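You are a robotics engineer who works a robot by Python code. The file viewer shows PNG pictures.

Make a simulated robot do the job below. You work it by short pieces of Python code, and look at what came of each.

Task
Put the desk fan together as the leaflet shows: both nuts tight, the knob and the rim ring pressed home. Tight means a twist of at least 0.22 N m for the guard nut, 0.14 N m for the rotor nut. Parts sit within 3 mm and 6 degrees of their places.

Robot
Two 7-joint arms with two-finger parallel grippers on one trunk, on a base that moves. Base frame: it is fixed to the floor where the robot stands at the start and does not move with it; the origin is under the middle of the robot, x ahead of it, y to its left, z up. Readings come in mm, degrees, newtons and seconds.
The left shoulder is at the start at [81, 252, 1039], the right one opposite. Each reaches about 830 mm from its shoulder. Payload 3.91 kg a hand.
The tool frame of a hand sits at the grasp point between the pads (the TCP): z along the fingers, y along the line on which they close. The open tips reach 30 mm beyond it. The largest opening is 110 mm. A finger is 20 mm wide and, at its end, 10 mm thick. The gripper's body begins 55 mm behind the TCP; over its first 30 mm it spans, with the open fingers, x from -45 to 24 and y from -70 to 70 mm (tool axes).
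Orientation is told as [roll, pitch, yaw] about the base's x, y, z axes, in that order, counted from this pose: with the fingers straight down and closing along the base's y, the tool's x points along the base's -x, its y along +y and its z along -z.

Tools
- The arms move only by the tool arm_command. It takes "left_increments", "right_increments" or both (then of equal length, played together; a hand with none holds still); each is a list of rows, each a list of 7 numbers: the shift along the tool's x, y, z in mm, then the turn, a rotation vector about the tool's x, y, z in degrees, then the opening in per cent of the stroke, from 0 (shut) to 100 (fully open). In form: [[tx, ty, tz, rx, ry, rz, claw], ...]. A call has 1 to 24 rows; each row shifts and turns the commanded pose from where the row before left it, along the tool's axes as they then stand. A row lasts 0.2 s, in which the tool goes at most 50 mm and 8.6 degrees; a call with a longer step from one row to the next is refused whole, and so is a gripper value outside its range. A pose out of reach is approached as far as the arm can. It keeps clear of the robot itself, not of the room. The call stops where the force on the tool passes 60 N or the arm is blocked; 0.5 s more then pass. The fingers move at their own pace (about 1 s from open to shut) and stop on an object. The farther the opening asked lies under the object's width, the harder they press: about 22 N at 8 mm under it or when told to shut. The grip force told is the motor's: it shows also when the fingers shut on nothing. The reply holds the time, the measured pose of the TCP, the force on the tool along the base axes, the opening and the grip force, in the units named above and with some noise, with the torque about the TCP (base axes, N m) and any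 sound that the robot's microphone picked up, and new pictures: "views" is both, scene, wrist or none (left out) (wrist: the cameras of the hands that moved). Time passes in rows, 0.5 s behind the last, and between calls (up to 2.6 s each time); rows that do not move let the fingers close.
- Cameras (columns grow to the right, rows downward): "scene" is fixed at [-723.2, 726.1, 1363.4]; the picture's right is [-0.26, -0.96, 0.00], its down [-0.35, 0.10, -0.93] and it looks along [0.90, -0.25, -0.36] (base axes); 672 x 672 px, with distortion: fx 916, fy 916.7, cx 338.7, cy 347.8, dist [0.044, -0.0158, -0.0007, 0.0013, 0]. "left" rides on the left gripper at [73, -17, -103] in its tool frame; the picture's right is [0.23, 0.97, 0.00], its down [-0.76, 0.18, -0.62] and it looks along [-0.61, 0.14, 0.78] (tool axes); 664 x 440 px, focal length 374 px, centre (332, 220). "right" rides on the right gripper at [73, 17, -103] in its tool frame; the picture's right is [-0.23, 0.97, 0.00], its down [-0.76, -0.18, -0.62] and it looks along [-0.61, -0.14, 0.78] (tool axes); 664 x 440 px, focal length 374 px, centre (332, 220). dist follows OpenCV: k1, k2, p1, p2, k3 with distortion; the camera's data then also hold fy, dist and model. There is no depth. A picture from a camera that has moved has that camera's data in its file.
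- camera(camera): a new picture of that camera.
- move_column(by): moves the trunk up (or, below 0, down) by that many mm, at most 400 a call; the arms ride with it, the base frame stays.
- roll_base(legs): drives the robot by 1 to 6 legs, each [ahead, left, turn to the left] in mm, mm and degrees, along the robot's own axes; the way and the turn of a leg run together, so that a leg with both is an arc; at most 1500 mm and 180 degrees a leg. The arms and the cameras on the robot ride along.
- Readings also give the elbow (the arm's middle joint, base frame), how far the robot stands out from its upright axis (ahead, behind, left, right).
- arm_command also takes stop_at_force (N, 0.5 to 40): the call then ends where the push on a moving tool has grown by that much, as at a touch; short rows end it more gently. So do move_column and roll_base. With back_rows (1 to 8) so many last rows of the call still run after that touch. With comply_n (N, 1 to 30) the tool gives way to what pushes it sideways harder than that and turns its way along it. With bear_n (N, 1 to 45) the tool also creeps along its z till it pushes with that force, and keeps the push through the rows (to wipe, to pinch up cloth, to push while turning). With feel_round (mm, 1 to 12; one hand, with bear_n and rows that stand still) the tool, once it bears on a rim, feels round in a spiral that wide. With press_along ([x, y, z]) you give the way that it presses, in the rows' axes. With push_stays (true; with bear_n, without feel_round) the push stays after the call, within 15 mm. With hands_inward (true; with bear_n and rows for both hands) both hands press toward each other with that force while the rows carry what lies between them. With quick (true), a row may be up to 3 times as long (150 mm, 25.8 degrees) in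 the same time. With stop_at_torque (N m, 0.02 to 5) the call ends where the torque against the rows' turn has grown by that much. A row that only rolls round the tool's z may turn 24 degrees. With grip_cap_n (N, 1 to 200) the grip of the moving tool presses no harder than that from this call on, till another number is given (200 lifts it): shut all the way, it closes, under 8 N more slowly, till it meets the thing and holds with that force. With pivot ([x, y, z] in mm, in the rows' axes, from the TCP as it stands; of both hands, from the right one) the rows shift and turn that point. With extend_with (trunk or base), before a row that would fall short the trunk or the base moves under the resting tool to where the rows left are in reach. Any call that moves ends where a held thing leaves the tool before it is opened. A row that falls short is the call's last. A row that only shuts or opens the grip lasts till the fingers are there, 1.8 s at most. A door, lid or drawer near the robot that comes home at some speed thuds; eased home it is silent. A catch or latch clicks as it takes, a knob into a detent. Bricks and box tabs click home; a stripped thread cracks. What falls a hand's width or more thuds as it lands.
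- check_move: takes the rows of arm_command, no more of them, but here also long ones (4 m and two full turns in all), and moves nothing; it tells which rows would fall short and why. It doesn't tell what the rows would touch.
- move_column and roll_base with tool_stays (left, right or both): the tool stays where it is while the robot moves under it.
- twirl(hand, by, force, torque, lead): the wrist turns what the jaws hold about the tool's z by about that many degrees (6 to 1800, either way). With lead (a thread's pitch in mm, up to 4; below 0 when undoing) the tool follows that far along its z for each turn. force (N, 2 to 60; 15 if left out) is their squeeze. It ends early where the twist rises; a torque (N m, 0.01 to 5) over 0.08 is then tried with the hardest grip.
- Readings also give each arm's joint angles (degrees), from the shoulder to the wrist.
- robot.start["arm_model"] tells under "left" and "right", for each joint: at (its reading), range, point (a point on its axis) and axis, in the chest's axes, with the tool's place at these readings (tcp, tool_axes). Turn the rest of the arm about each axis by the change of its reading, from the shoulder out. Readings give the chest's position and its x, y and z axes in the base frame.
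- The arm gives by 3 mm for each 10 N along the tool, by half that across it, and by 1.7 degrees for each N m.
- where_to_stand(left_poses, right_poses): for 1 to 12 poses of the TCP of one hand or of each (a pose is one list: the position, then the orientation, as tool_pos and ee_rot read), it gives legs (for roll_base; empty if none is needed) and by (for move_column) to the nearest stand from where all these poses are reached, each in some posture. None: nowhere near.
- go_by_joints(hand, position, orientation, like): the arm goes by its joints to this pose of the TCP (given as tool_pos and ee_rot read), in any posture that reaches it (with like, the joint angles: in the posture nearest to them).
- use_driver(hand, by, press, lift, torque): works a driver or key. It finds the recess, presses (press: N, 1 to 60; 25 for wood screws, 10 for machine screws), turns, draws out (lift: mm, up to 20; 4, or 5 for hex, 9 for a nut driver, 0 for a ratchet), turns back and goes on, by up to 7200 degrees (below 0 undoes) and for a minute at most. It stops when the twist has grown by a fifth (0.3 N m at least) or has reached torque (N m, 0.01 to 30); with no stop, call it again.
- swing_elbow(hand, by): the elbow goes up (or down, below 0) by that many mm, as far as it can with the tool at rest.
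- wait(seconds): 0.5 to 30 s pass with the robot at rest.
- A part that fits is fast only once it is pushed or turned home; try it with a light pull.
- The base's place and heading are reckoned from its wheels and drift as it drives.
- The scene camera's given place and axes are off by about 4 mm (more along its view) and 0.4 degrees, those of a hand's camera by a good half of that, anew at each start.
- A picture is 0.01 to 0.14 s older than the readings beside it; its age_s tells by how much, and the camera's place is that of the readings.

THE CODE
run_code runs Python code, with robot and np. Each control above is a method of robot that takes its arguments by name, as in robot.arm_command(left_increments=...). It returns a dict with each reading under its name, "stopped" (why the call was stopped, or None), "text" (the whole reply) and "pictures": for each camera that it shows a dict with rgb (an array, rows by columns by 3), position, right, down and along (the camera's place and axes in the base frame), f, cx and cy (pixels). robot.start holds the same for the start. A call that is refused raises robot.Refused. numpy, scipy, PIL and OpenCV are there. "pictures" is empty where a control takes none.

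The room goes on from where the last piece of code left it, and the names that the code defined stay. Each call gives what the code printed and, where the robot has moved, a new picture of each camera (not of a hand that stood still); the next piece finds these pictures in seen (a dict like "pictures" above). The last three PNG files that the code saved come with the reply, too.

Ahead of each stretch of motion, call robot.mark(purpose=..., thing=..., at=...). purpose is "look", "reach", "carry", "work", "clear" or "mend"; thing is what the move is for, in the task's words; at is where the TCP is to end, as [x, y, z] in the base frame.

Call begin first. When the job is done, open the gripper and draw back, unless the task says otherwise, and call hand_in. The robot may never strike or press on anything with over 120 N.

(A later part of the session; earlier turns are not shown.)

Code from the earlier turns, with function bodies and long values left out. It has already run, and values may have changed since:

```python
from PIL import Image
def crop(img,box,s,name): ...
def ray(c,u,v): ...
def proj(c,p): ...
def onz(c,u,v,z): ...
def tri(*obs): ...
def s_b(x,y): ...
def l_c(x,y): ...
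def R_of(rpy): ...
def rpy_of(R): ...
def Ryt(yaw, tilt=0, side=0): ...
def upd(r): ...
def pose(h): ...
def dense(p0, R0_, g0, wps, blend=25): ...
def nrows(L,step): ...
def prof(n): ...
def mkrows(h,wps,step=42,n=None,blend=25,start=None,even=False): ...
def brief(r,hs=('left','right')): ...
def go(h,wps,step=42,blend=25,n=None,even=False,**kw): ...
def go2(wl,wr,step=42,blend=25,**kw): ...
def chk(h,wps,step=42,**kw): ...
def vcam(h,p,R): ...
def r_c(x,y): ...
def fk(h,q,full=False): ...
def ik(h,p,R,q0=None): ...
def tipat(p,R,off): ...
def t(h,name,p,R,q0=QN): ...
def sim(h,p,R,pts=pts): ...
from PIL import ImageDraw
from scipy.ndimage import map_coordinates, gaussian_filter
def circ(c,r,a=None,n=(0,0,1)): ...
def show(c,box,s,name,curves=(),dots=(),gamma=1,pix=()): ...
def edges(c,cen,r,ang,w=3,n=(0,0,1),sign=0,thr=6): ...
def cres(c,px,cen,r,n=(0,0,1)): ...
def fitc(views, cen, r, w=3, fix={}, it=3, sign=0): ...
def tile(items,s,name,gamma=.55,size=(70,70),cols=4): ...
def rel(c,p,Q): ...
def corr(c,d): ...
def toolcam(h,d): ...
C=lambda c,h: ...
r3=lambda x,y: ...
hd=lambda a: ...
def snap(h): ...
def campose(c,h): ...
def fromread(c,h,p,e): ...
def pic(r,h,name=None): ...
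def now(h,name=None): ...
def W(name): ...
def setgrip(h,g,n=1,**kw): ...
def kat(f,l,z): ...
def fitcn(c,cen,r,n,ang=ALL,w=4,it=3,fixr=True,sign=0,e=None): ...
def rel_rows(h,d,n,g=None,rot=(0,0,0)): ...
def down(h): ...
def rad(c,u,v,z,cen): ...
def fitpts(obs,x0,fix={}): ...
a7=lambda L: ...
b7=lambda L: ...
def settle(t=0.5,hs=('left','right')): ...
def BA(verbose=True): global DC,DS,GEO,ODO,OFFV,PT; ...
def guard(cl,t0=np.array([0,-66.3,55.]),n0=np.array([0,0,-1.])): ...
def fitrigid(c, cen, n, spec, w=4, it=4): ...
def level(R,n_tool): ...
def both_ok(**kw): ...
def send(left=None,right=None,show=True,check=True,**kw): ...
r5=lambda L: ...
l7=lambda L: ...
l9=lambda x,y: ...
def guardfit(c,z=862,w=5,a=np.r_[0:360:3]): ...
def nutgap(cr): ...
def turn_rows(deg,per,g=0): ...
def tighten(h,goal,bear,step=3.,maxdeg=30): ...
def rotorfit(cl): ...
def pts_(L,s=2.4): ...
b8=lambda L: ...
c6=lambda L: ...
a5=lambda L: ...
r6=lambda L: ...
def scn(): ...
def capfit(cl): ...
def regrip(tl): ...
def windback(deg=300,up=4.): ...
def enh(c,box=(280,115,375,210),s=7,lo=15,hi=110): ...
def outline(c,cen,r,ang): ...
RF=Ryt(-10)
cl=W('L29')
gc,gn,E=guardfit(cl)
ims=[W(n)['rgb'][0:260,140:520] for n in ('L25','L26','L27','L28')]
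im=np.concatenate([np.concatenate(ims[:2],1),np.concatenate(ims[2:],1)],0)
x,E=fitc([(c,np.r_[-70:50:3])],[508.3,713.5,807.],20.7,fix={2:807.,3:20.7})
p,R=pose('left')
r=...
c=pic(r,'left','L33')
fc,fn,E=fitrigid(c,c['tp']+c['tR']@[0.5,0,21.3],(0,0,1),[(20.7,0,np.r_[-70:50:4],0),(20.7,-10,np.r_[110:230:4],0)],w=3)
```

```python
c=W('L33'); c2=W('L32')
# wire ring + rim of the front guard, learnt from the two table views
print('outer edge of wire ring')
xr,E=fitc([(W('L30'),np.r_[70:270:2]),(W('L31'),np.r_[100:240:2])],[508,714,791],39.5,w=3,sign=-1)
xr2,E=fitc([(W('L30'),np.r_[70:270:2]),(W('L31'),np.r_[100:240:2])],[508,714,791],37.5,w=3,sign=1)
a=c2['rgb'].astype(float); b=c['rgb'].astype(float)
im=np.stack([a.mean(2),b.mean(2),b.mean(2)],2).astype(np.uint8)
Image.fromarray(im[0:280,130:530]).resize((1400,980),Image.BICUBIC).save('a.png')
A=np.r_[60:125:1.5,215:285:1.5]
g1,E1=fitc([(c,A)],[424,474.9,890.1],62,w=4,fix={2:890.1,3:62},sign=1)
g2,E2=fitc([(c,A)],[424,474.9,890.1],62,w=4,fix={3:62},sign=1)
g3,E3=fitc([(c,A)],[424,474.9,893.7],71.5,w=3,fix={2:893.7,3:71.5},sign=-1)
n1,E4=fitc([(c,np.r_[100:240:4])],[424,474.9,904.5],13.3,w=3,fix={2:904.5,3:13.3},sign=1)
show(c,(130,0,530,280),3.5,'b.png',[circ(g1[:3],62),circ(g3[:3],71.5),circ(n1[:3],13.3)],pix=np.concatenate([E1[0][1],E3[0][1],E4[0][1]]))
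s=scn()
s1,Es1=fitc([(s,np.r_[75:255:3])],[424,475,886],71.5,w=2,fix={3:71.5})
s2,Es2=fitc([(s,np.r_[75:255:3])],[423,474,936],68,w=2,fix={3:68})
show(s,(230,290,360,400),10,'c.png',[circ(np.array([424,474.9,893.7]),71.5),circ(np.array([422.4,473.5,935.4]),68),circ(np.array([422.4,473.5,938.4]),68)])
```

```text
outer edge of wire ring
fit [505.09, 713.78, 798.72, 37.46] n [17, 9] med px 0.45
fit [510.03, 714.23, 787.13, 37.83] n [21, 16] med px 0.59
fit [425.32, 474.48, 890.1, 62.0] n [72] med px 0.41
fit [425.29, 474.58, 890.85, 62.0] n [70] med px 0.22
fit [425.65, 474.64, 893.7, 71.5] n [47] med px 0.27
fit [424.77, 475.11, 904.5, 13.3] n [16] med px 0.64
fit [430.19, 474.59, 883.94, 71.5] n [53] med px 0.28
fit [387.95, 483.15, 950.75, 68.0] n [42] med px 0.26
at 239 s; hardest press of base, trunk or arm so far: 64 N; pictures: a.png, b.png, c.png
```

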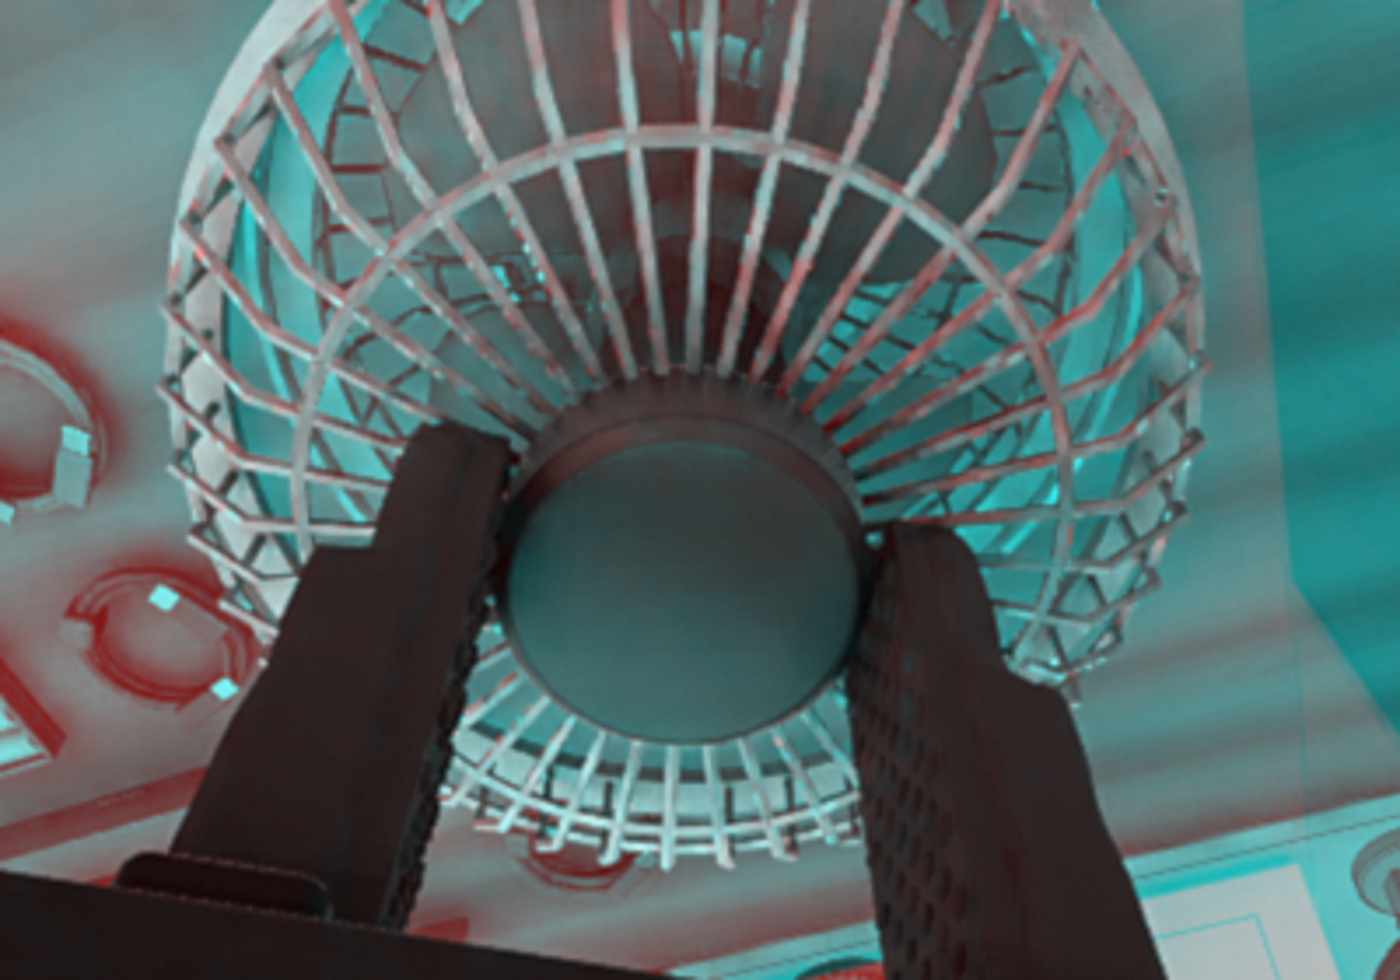

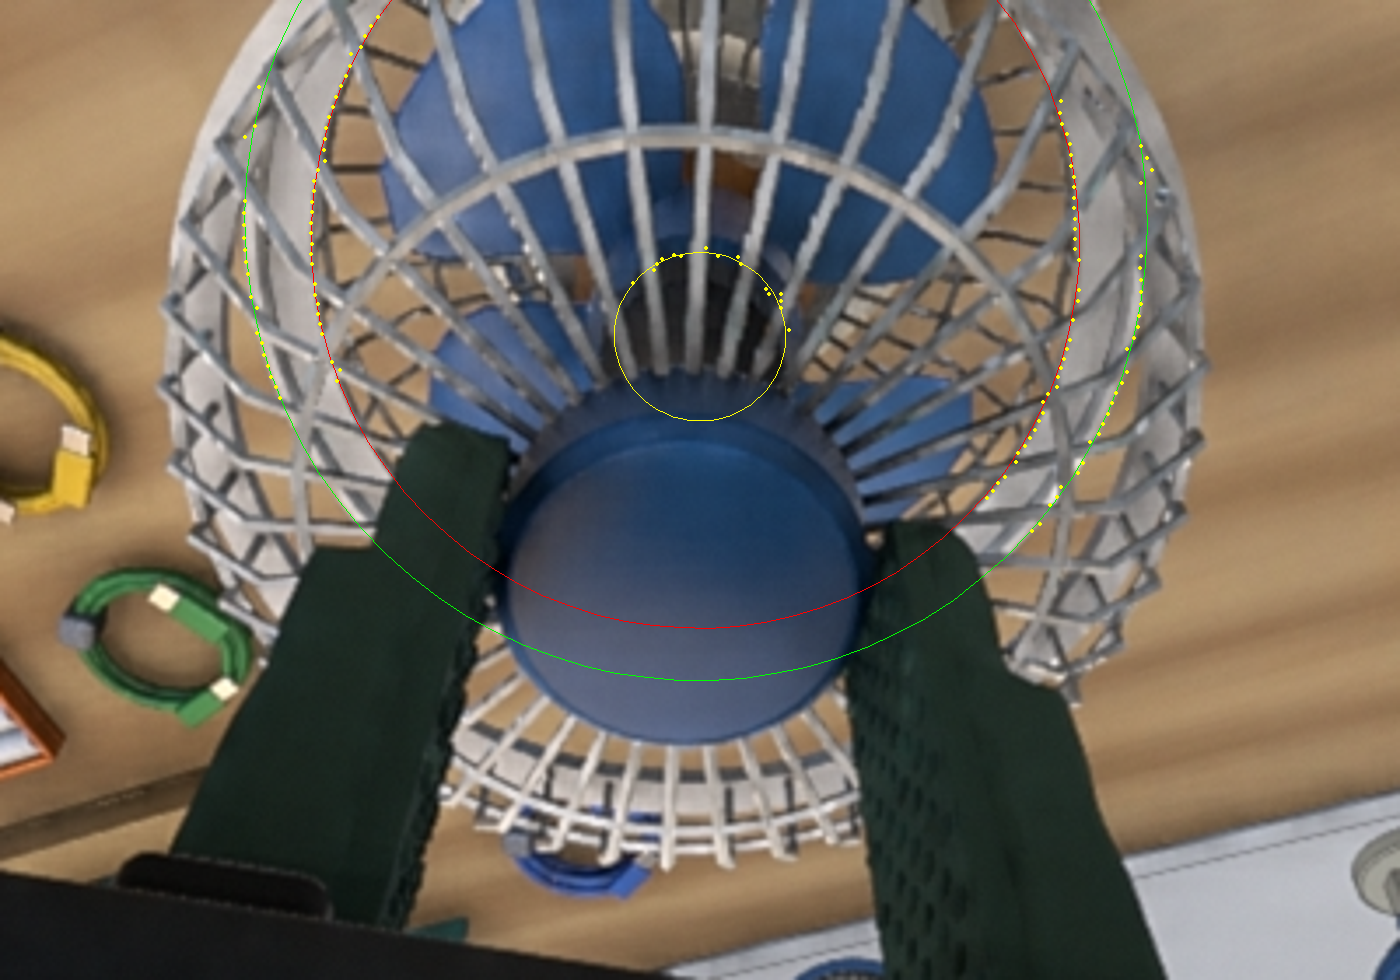

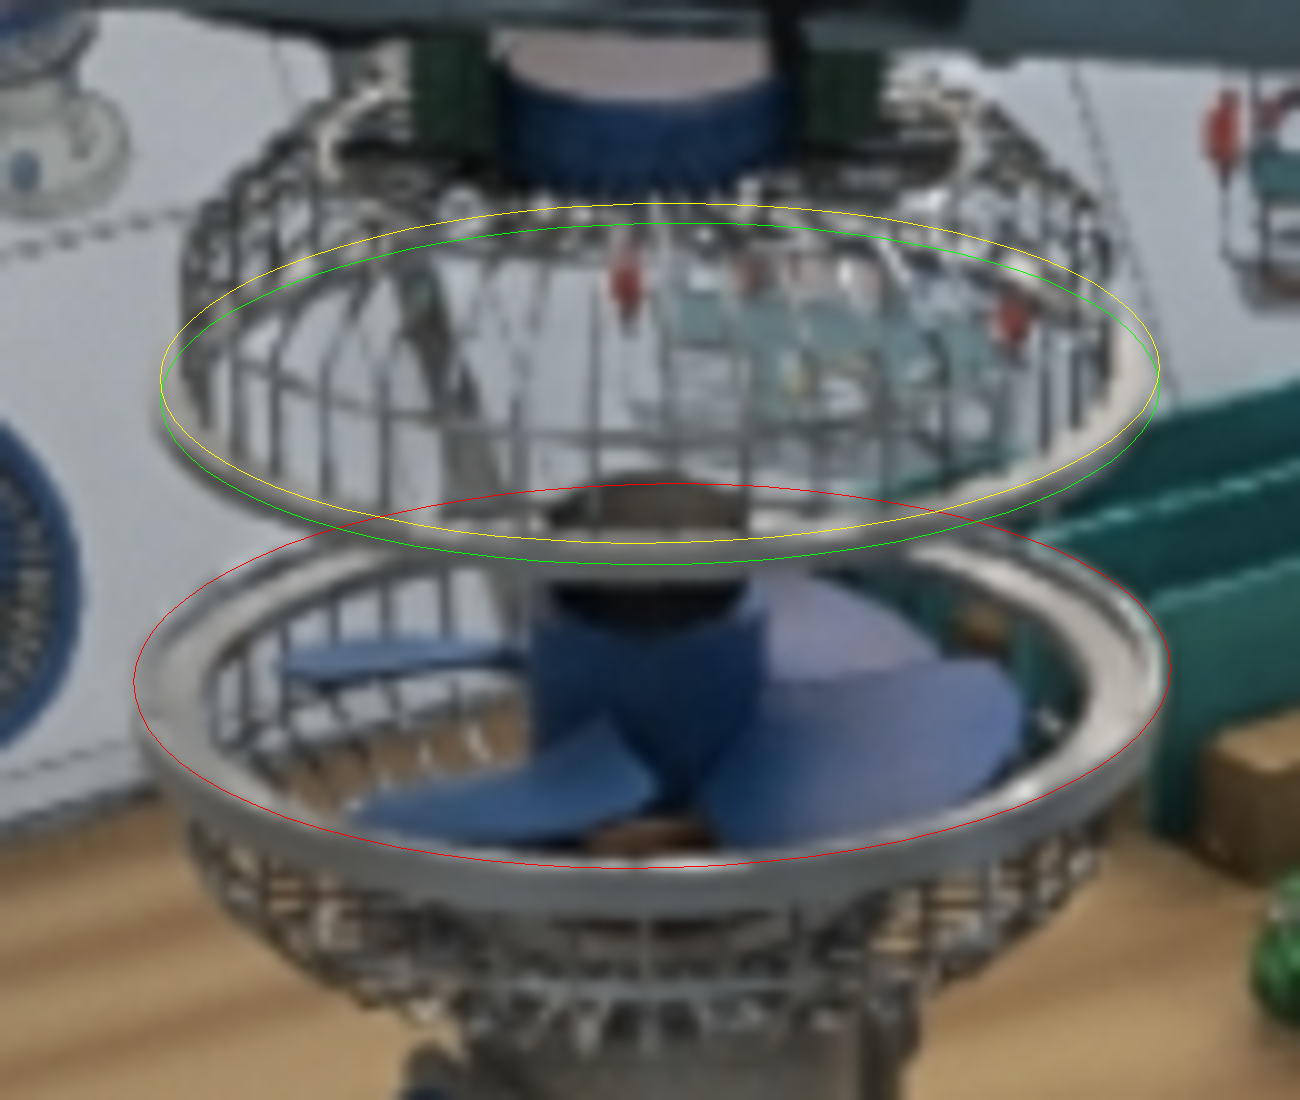

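```python
c=W('L33')
A=np.r_[90:130:1,215:255:1]
for nm,z in (('L31',763.),('L32',763.),('L33',763+1003.7-828.4)):
    cc=W(nm); cen=cc['tp']+cc['tR']@[0.5,0,cc['tp'][2]-z]
    f1,E=fitc([(cc,A)],cen,68,w=3,fix={2:z})
    print(nm,'in tool',(cc['tR'].T@(f1[:3]-cc['tp'])).round(2))
show(c,(130,0,530,280),3.5,'a.png',[circ(f1[:3],f1[3])],pix=E[0][1])
n_t=W('L32')['tR'].T@np.array([0,0,1.]); print('axis in tool',n_t,'now in world',c['tR']@n_t)
rimc=c['tp']+c['tR']@(np.array([0.55,0,21.])-44.5*n_t); print('rim centre by cap',rimc)
```

```text
fit [508.72, 714.57, 763.0, 68.25] n [63] med px 0.12
L31 in tool [-0.8 -0.6 67. ]
fit [509.2, 714.7, 763.0, 68.05] n [66] med px 0.14
L32 in tool [-1.3  0.1 65.4]
fit [424.21, 473.34, 938.3, 67.79] n [62] med px 0.12
L33 in tool [-1.1 -0.  65.4]
axis in tool [ 0.  0. -1.] now in world [-0.  0.  1.]
rim centre by cap [422.9 473.5 938.2]
at 239 s; hardest press of base, trunk or arm so far: 64 N; pictures: a.png
```

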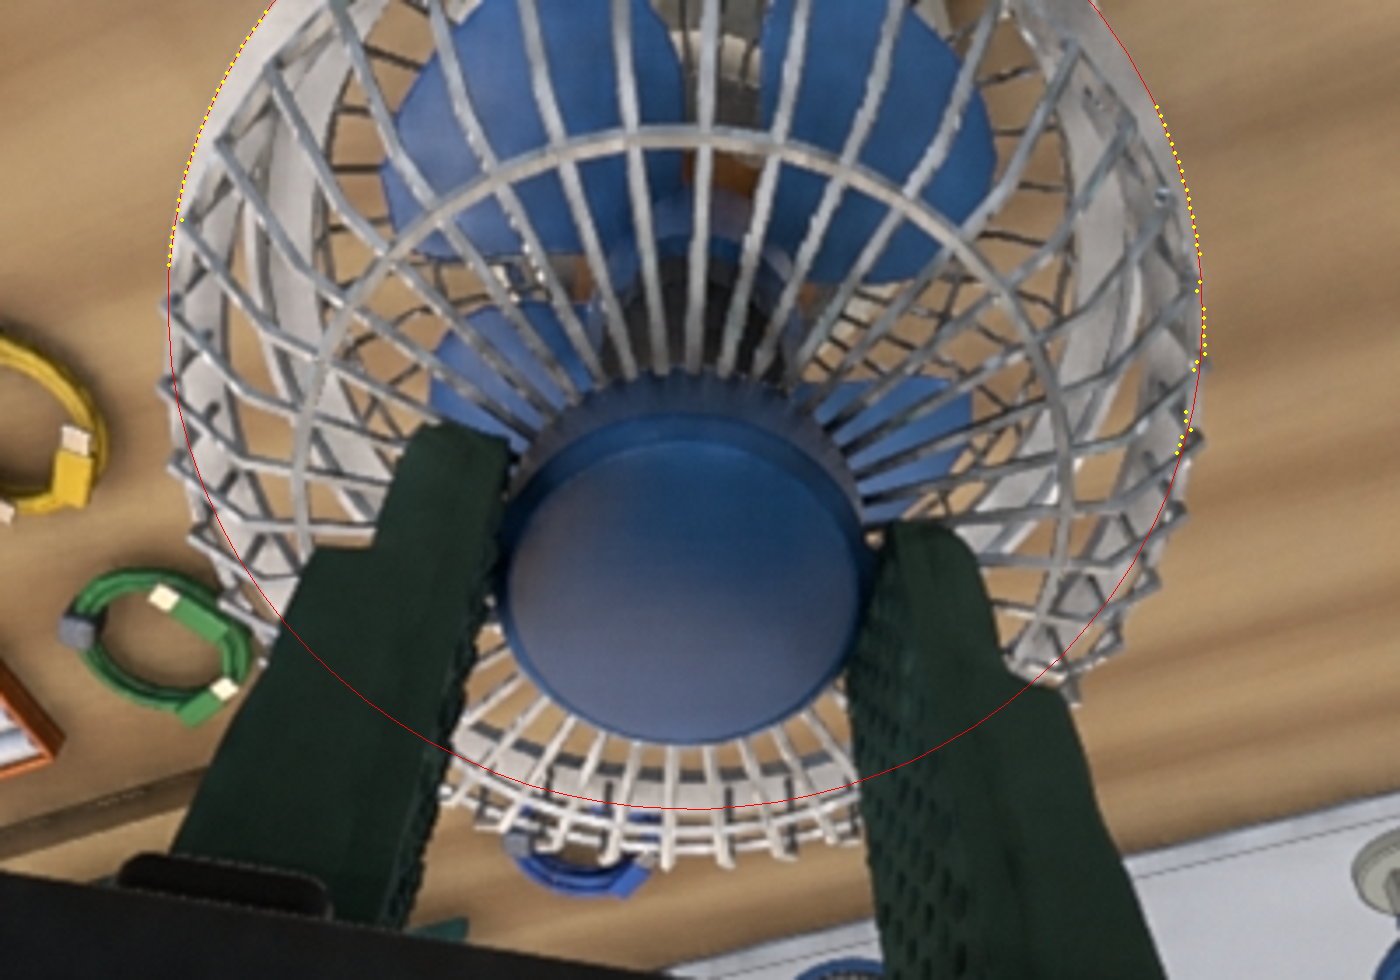

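```python
p,R=pose('left')
r=go('left',[(p+[1.8,1.2,-15],RF),([p[0]+1.8,p[1]+1.2,966.5],RF)],step=14,blend=8,views='wrist')
c=now('left','L34')
A=np.r_[100:132:1,205:240:1]
zt=c['tp'][2]-65.4
f1,E=fitc([(c,A)],c['tp']+c['tR']@[-1.1,0,65.4],68,w=2,fix={2:zt,3:68})
g3,E3=fitc([(c,A)],[425,474.6,893.7],71.5,w=3,fix={2:893.7,3:71.5},sign=-1)
show(c,(160,0,490,130),4.5,'a.png',[circ(f1[:3],68),circ(g3[:3],71.5)],pix=np.concatenate([E[0][1],E3[0][1]]))
show(c,(160,0,490,130),4.5,'b.png')
s=scn(); show(s,(230,300,360,400),10,'c.png',[circ(np.array([424,474.9,893.7]),71.5),circ(np.array([424,474.9,zt]),68)])
```

```text
t 240.2 stopped: None
  left pos [424.8, 475.7, 967.1] rot [0.1, 0.2, -10.1] F [-0.2, 0.4, -0.9] T [-0.01, 0.01, 0.01] w 40.7 gf 22.1 
     q [110.5, 43.0, -79.2, 118.5, 89.3, -98.3, 37.2] elbow [198.6, 679.0, 1113.5]
  >> left joints allow a turn about the tool's z of: [210.0, -130.0] | hardest press of base, trunk or arm so far: 64 N | stops so far: 1
fit [425.92, 475.5, 901.7, 68.0] n [41] med px 0.29
fit [424.73, 475.03, 893.7, 71.5] n [32] med px 0.11
at 240 s; hardest press of base, trunk or arm so far: 64 N; pictures: scene, left, a.png, b.png, c.png
```

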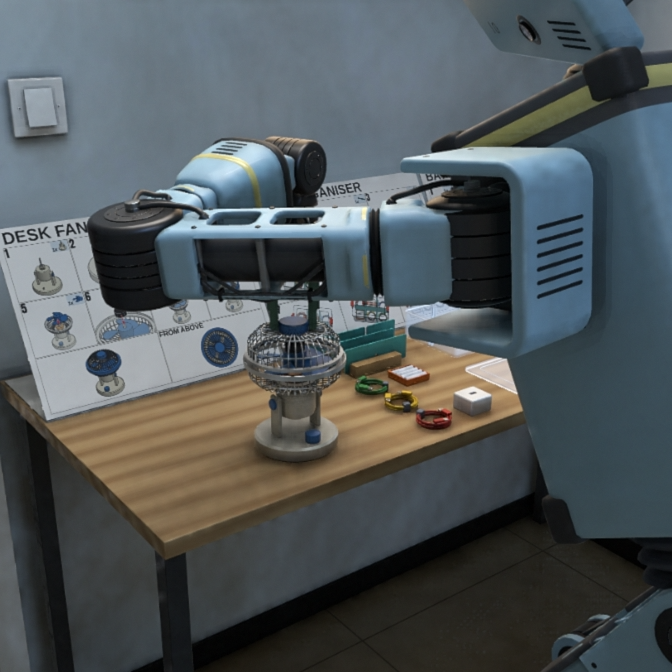

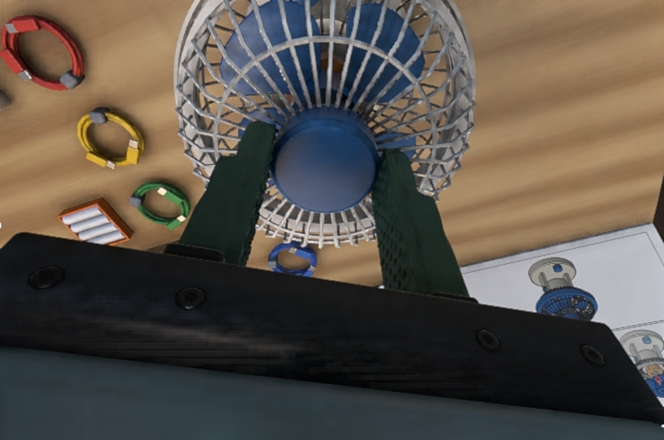

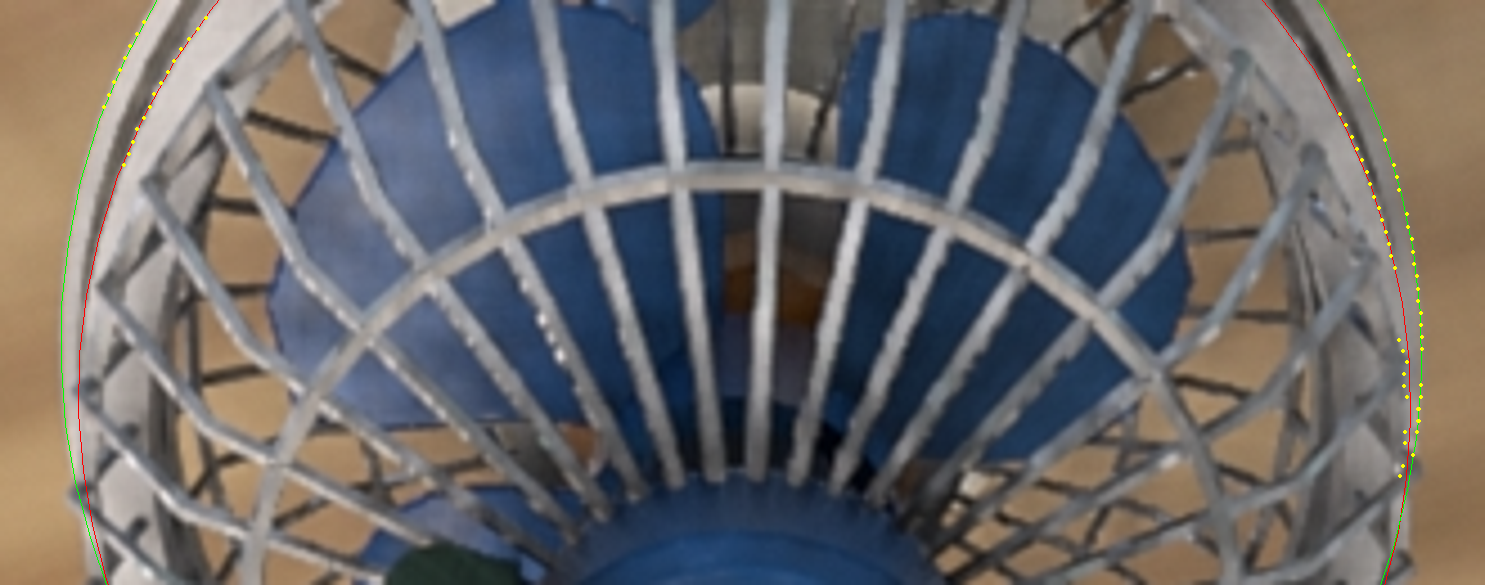

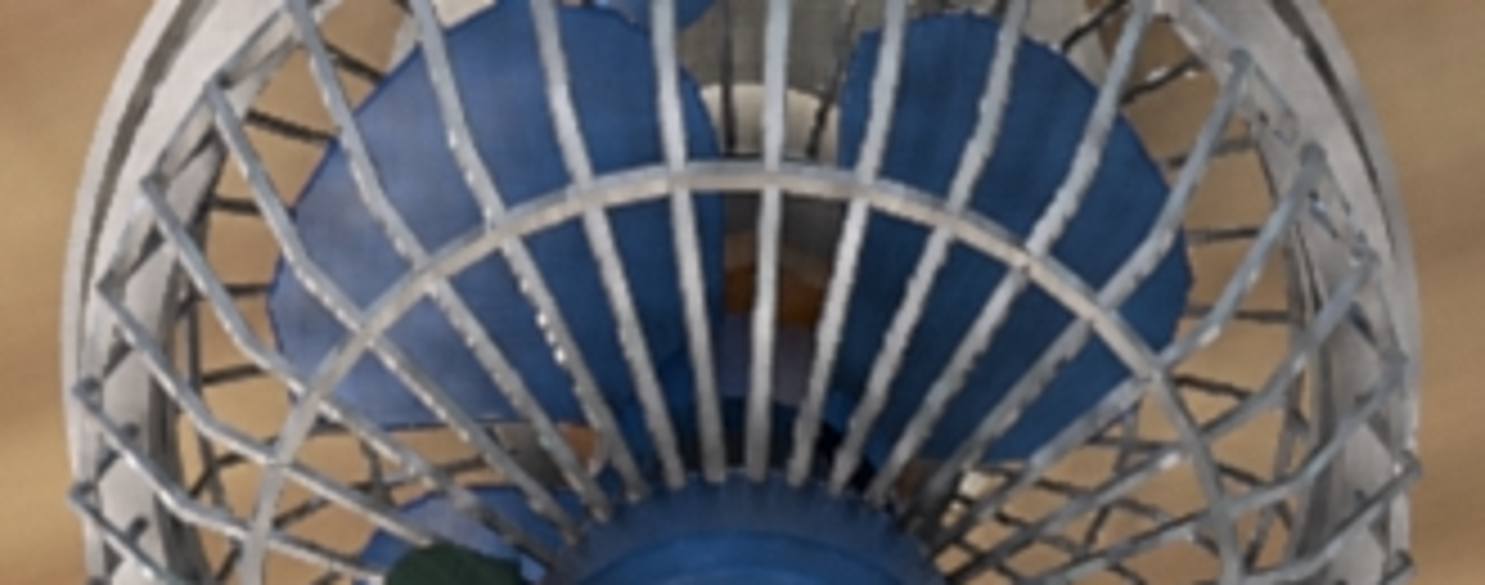

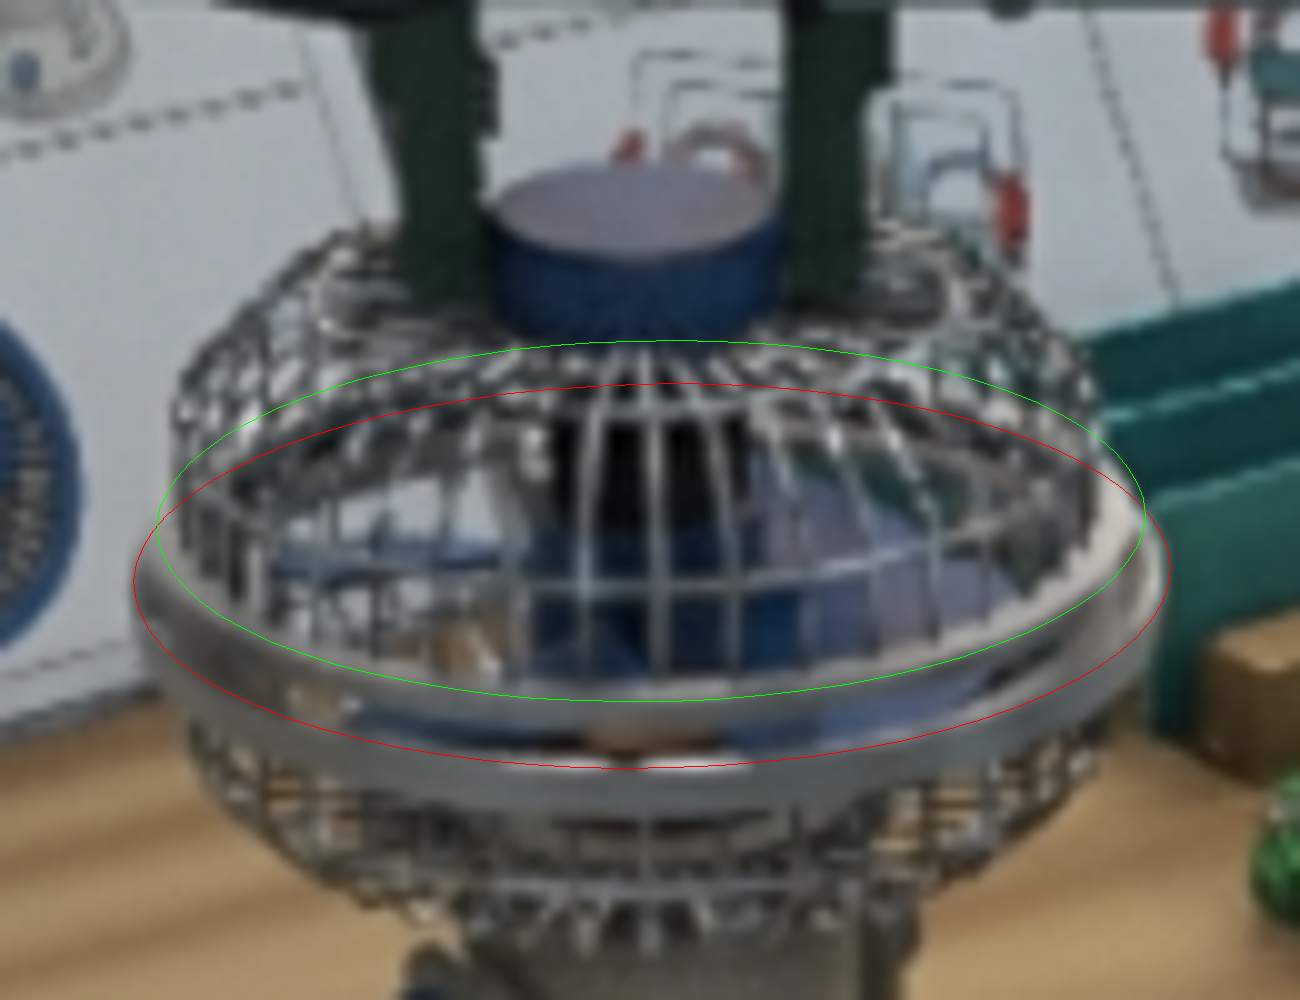

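```python
rows=rel_rows('left',[-0.9,-0.5,-1.5],1)+rel_rows('left',[0,0,-10],10)
r=send(left=rows,stop_at_force=3,views='wrist')
c=now('left','L35')
A=np.r_[100:132:1,205:240:1]
zt=c['tp'][2]-65.4
f1,E=fitc([(c,A)],c['tp']+c['tR']@[-1.1,0,65.4],68,w=2,fix={2:zt,3:68})
g3,E3=fitc([(c,A)],[425,474.6,893.7],71.5,w=3,fix={2:893.7,3:71.5},sign=-1)
show(c,(160,0,490,130),4.5,'a.png')
s=scn(); show(s,(230,300,360,400),10,'c.png')
```

```text
t 241.7 stopped: stopped in row 5 (left hand): the force on the tool changed by as much as was asked; the commanded pose now lies on the row's line, as far along as the tool got
  left pos [425.0, 476.8, 963.2] rot [0.1, 0.2, -10.1] F [0.2, -0.6, -0.9] T [0.0, 0.0, 0.01] w 40.7 gf 22.0 
     q [110.0, 43.0, -79.4, 118.6, 88.7, -98.0, 37.2] elbow [196.6, 680.1, 1112.3]
  >> left joints allow a turn about the tool's z of: [210.0, -130.0] | hardest press of base, trunk or arm so far: 64 N | stops so far: 1 | stopped in row 5 (left hand): the force on the tool changed by as much as was asked; the commanded pose now lies on the row's line, as far along as the tool got
fit [426.31, 476.67, 897.8, 68.0] n [40] med px 0.16
fit [427.95, 474.49, 893.7, 71.5] n [43] med px 0.24
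at 242 s; hardest press of base, trunk or arm so far: 64 N; pictures: scene, left, a.png, c.png
```

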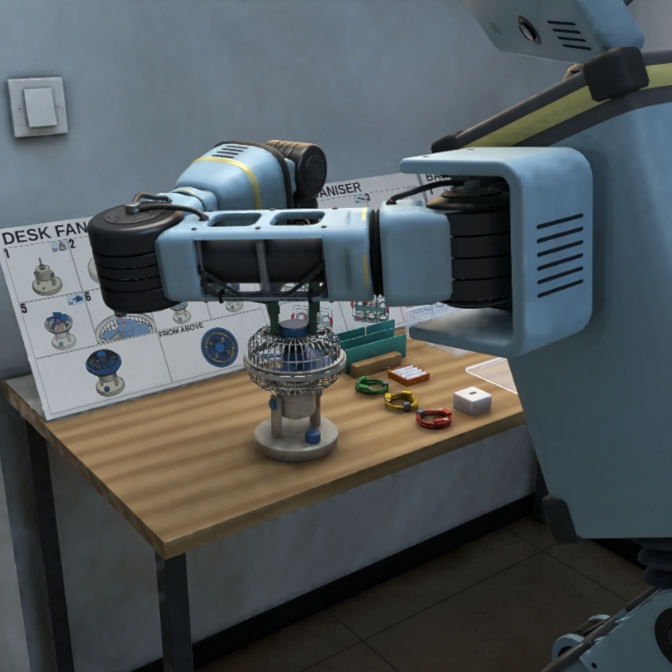

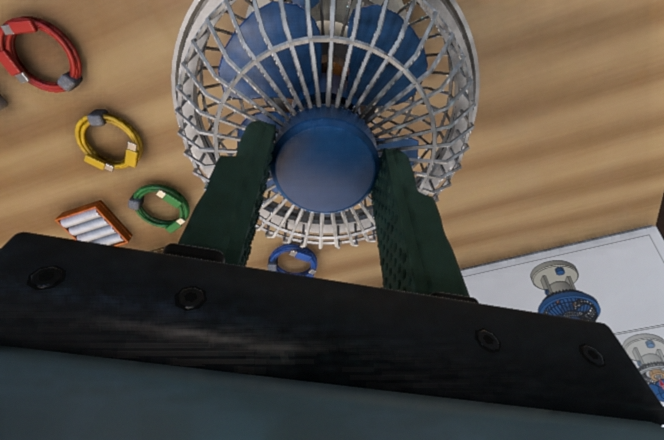

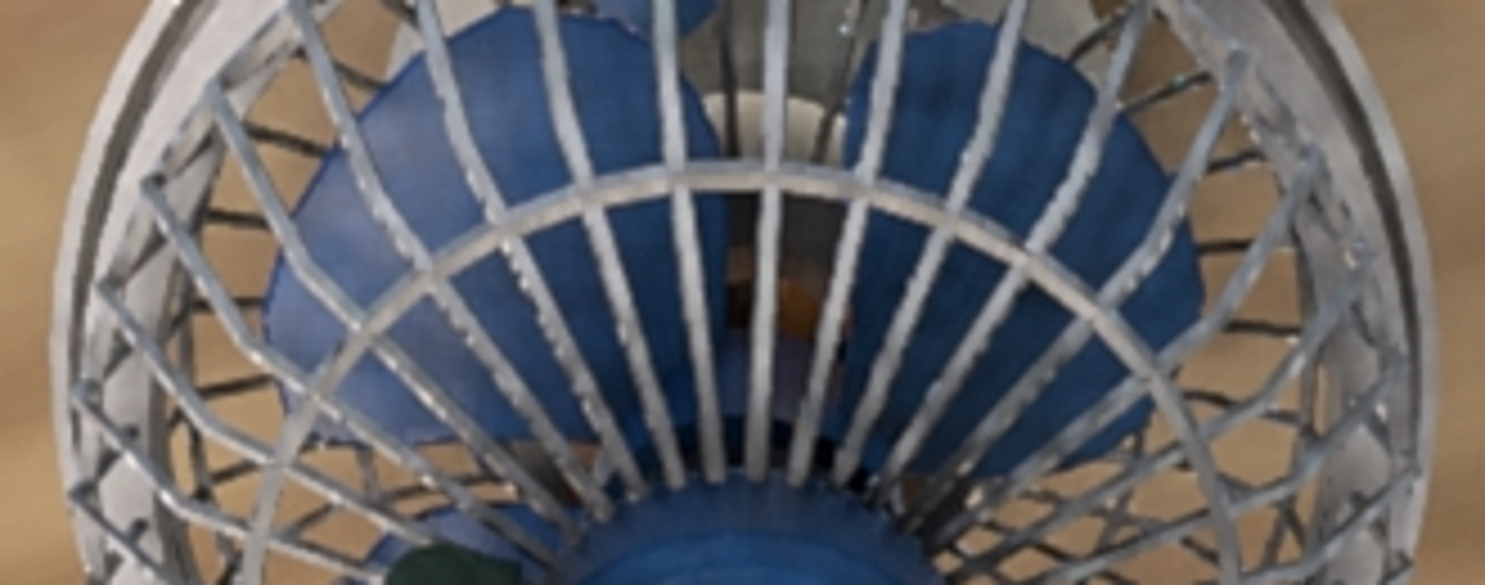

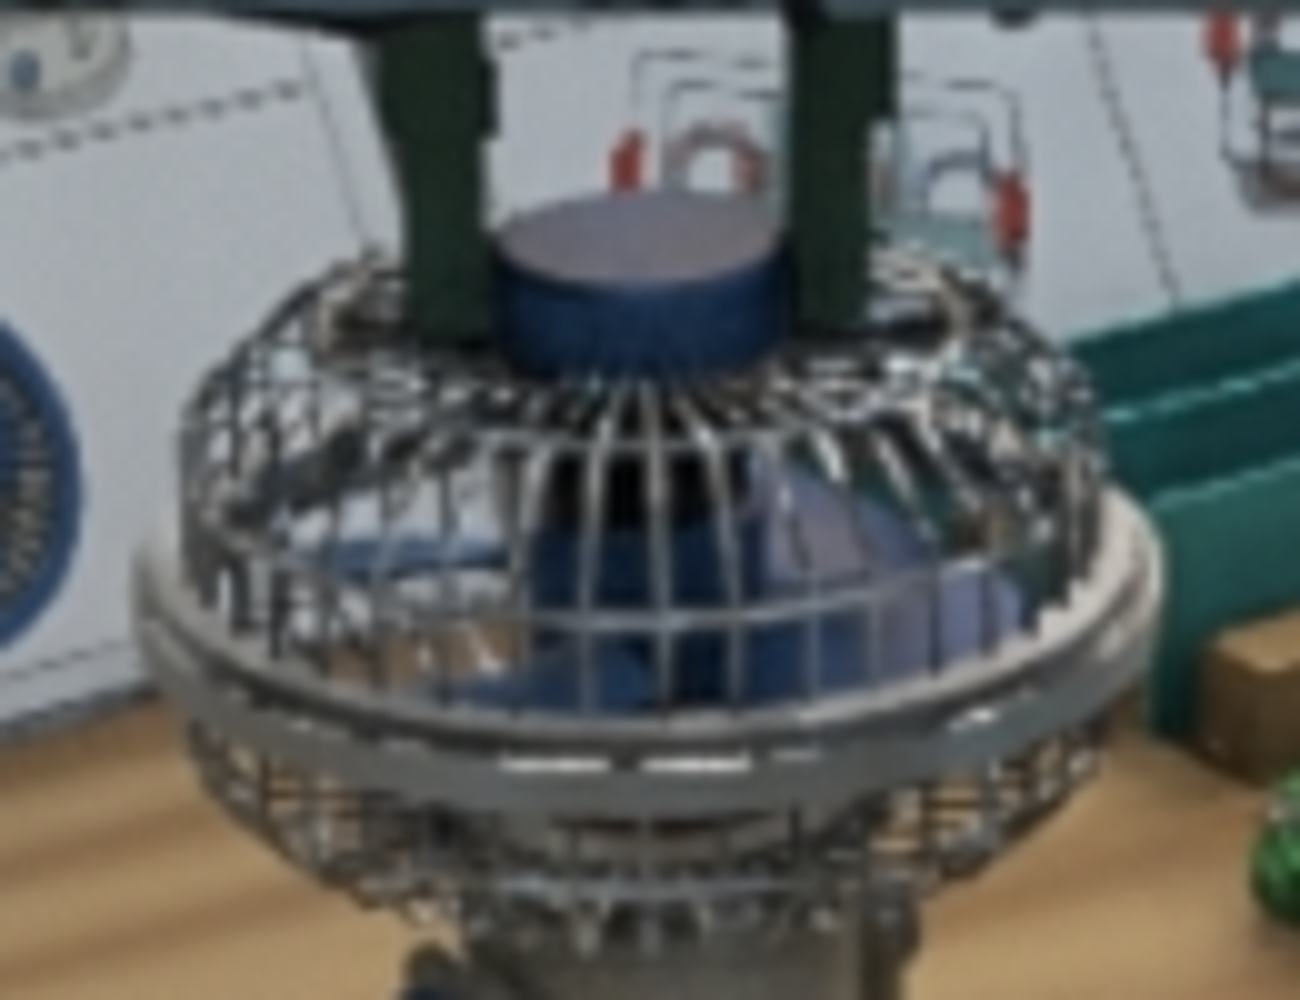

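```python
def polar(c,cen,rs,angs):
    P=np.array([[cen[0]+r*np.cos(np.radians(a)),cen[1]+r*np.sin(np.radians(a)),cen[2]] for r in rs for a in angs])
    q=proj(c,P); img=c['rgb'].astype(float)
    v=np.stack([map_coordinates(img[...,k],[q[:,1],q[:,0]],order=3,cval=0) for k in range(3)],1)
    return np.clip(v.reshape(len(rs),len(angs),3),0,255).astype(np.uint8)
def polim(c,cen,r0=56,r1=78,a0=0,a1=360,sc=16,da=0.25):
    rs=np.arange(r1,r0,-1/sc); angs=np.arange(a0,a1,da)
    im=Image.fromarray(polar(c,cen,rs,angs)); d=ImageDraw.Draw(im)
    for r in (62,68,71.5): 
        for x in range(0,im.width,40): d.line([x,(r1-r)*sc,x+6,(r1-r)*sc],fill='red')
    for a in range(int(a0),int(a1),20): d.text(((a-a0)/da,2),str(a),fill='yellow')
    return np.array(im)
out=[]
for nm in ('L33','L34','L35'):
    c=W(nm); A=np.r_[92:124:1,212:258:1]
    cen=c['tp']+c['tR']@[-1.1,0,65.4]
    f1,E=fitc([(c,A)],cen,68,w=1.5,fix={2:cen[2],3:68},sign=-1)
    g3,E3=fitc([(c,A)],[f1[0],f1[1],893.7] if nm!='L33' else [425.3,474.6,893.7],71.5,w=3,fix={2:893.7},sign=-1)
    print(nm,'front-rear',(f1[:2]-g3[:2]).round(2))
    out.append(polim(c,[g3[0],g3[1],893.7],a0=20,a1=330,da=.22))
Image.fromarray(np.concatenate(out,0)).save('a.png')
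show(c,(160,0,490,130),4.5,'b.png',[circ(f1[:3],68),circ(g3[:3],g3[3])],pix=np.concatenate([E[0][1],E3[0][1]]))
```

```text
fit [424.6, 473.37, 938.31, 68.0] n [55] med px 0.17
fit [430.58, 473.01, 893.7, 73.57] n [30] med px 0.4
L33 front-rear [-6.   0.4]
fit [425.02, 476.14, 901.7, 68.0] n [44] med px 0.19
fit [424.69, 475.05, 893.7, 71.5] n [51] med px 0.1
L34 front-rear [0.3 1.1]
fit [426.38, 476.65, 897.8, 68.0] n [56] med px 0.16
fit [425.37, 476.54, 893.7, 71.74] n [59] med px 0.13
L35 front-rear [1.  0.1]
at 242 s; hardest press of base, trunk or arm so far: 64 N; pictures: a.png, b.png
```

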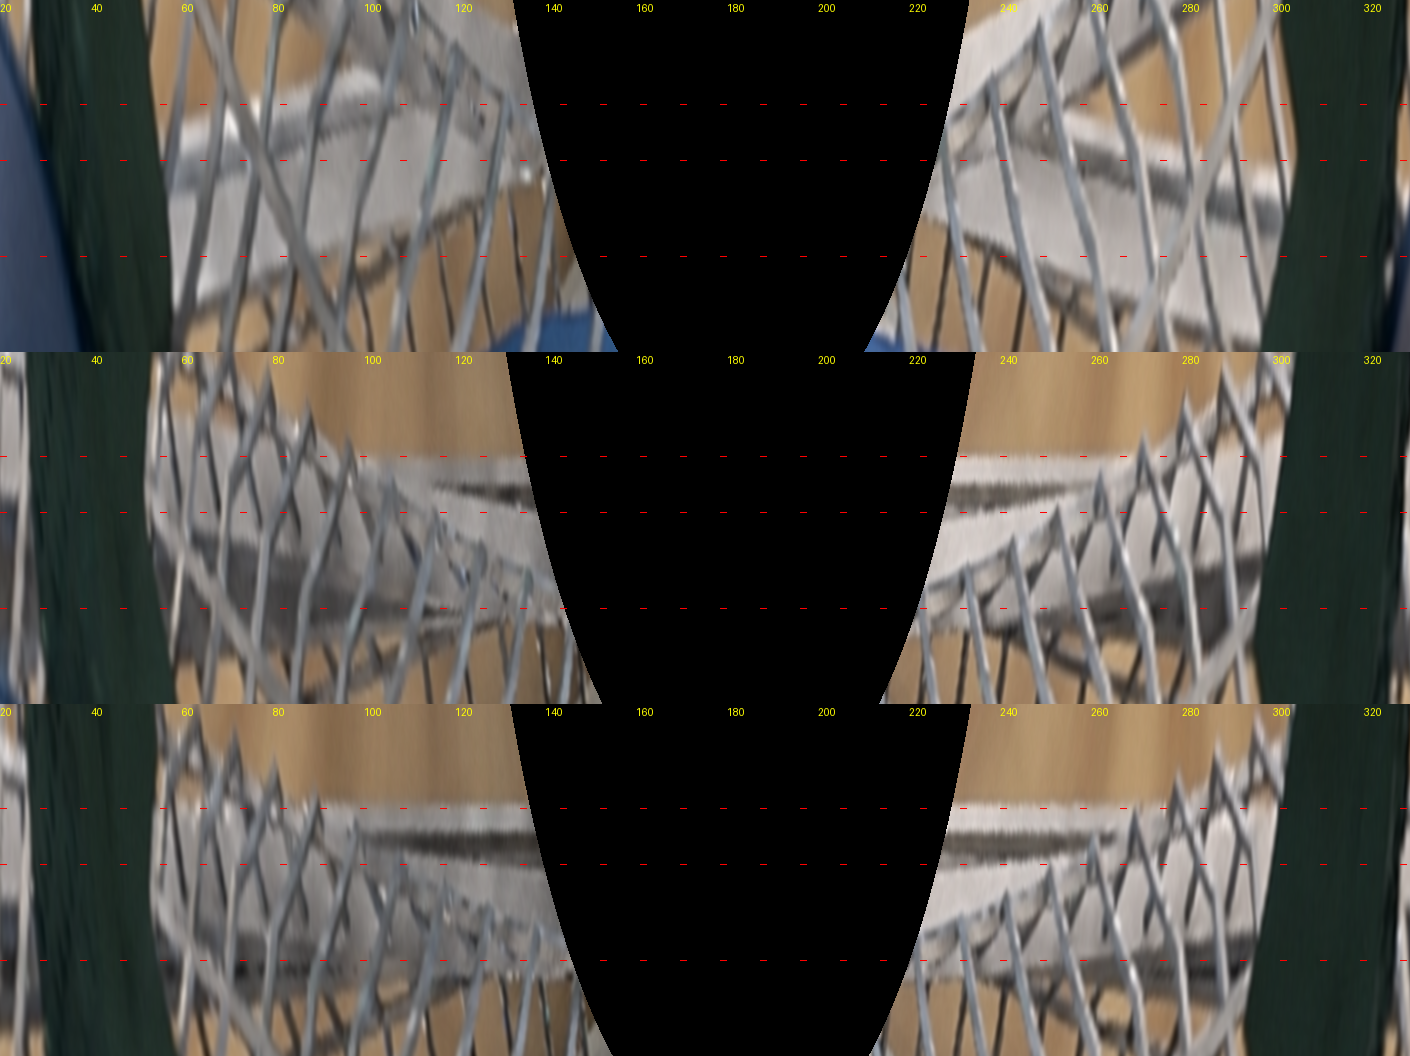

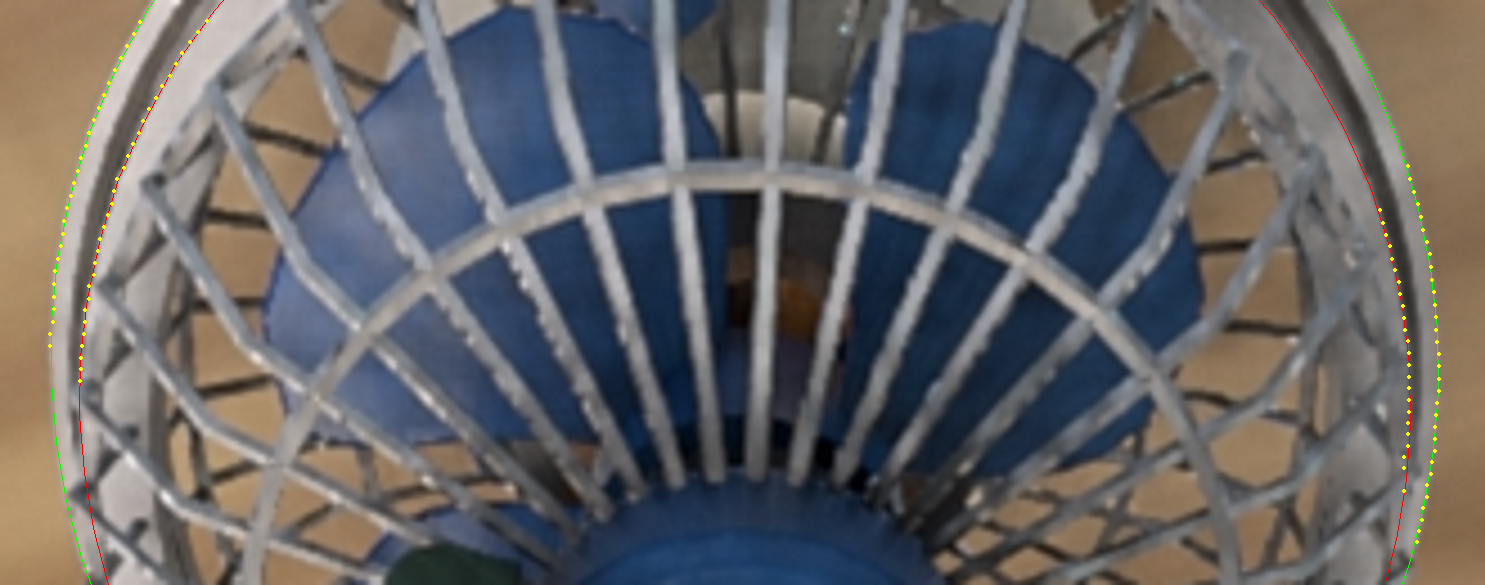

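```python
rows=rel_rows('left',[-1.1,-0.1,0],1)+rel_rows('left',[0,0,-8],8)
r=send(left=rows,stop_at_force=4,views='wrist')
def rims(nm):
    c=now('left',nm); A=np.r_[92:124:1,222:258:1]
    cen=c['tp']+c['tR']@[-1.1,0,65.4]
    f1,E=fitc([(c,A)],cen,68,w=1.5,fix={2:cen[2],3:68},sign=-1)
    g3,E3=fitc([(c,A)],[f1[0],f1[1],893.7],71.6,w=3,fix={2:893.7},sign=-1)
    print(nm,'front-rear',(f1[:2]-g3[:2]).round(2))
    Image.fromarray(polim(c,[g3[0],g3[1],893.7],a0=20,a1=330,da=.22)).save('a.png')
    show(c,(160,0,490,130),4.5,'b.png')
    show(scn(),(230,300,360,400),10,'c.png')
rims('L36')
```

```text
t 243.7 stopped: stopped in row 7 (left hand): the force on the tool changed by as much as was asked; the commanded pose now lies on the row's line, as far along as the tool got
  left pos [423.4, 475.0, 961.4] rot [0.1, 0.2, -10.1] F [0.6, -0.3, 0.3] T [0.01, -0.04, -0.03] w 40.7 gf 22.0 
     q [109.7, 43.0, -79.4, 118.9, 88.4, -97.9, 37.4] elbow [193.9, 678.8, 1110.9]
  >> left joints allow a turn about the tool's z of: [210.0, -130.0] | hardest press of base, trunk or arm so far: 64 N | stops so far: 1 | stopped in row 7 (left hand): the force on the tool changed by as much as was asked; the commanded pose now lies on the row's line, as far along as the tool got
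fit [424.46, 475.03, 896.0, 68.0] n [63] med px 0.14
fit [425.21, 475.54, 893.7, 71.86] n [57] med px 0.1
L36 front-rear [-0.8 -0.5]
at 244 s; hardest press of base, trunk or arm so far: 64 N; pictures: scene, a.png, b.png, c.png
```

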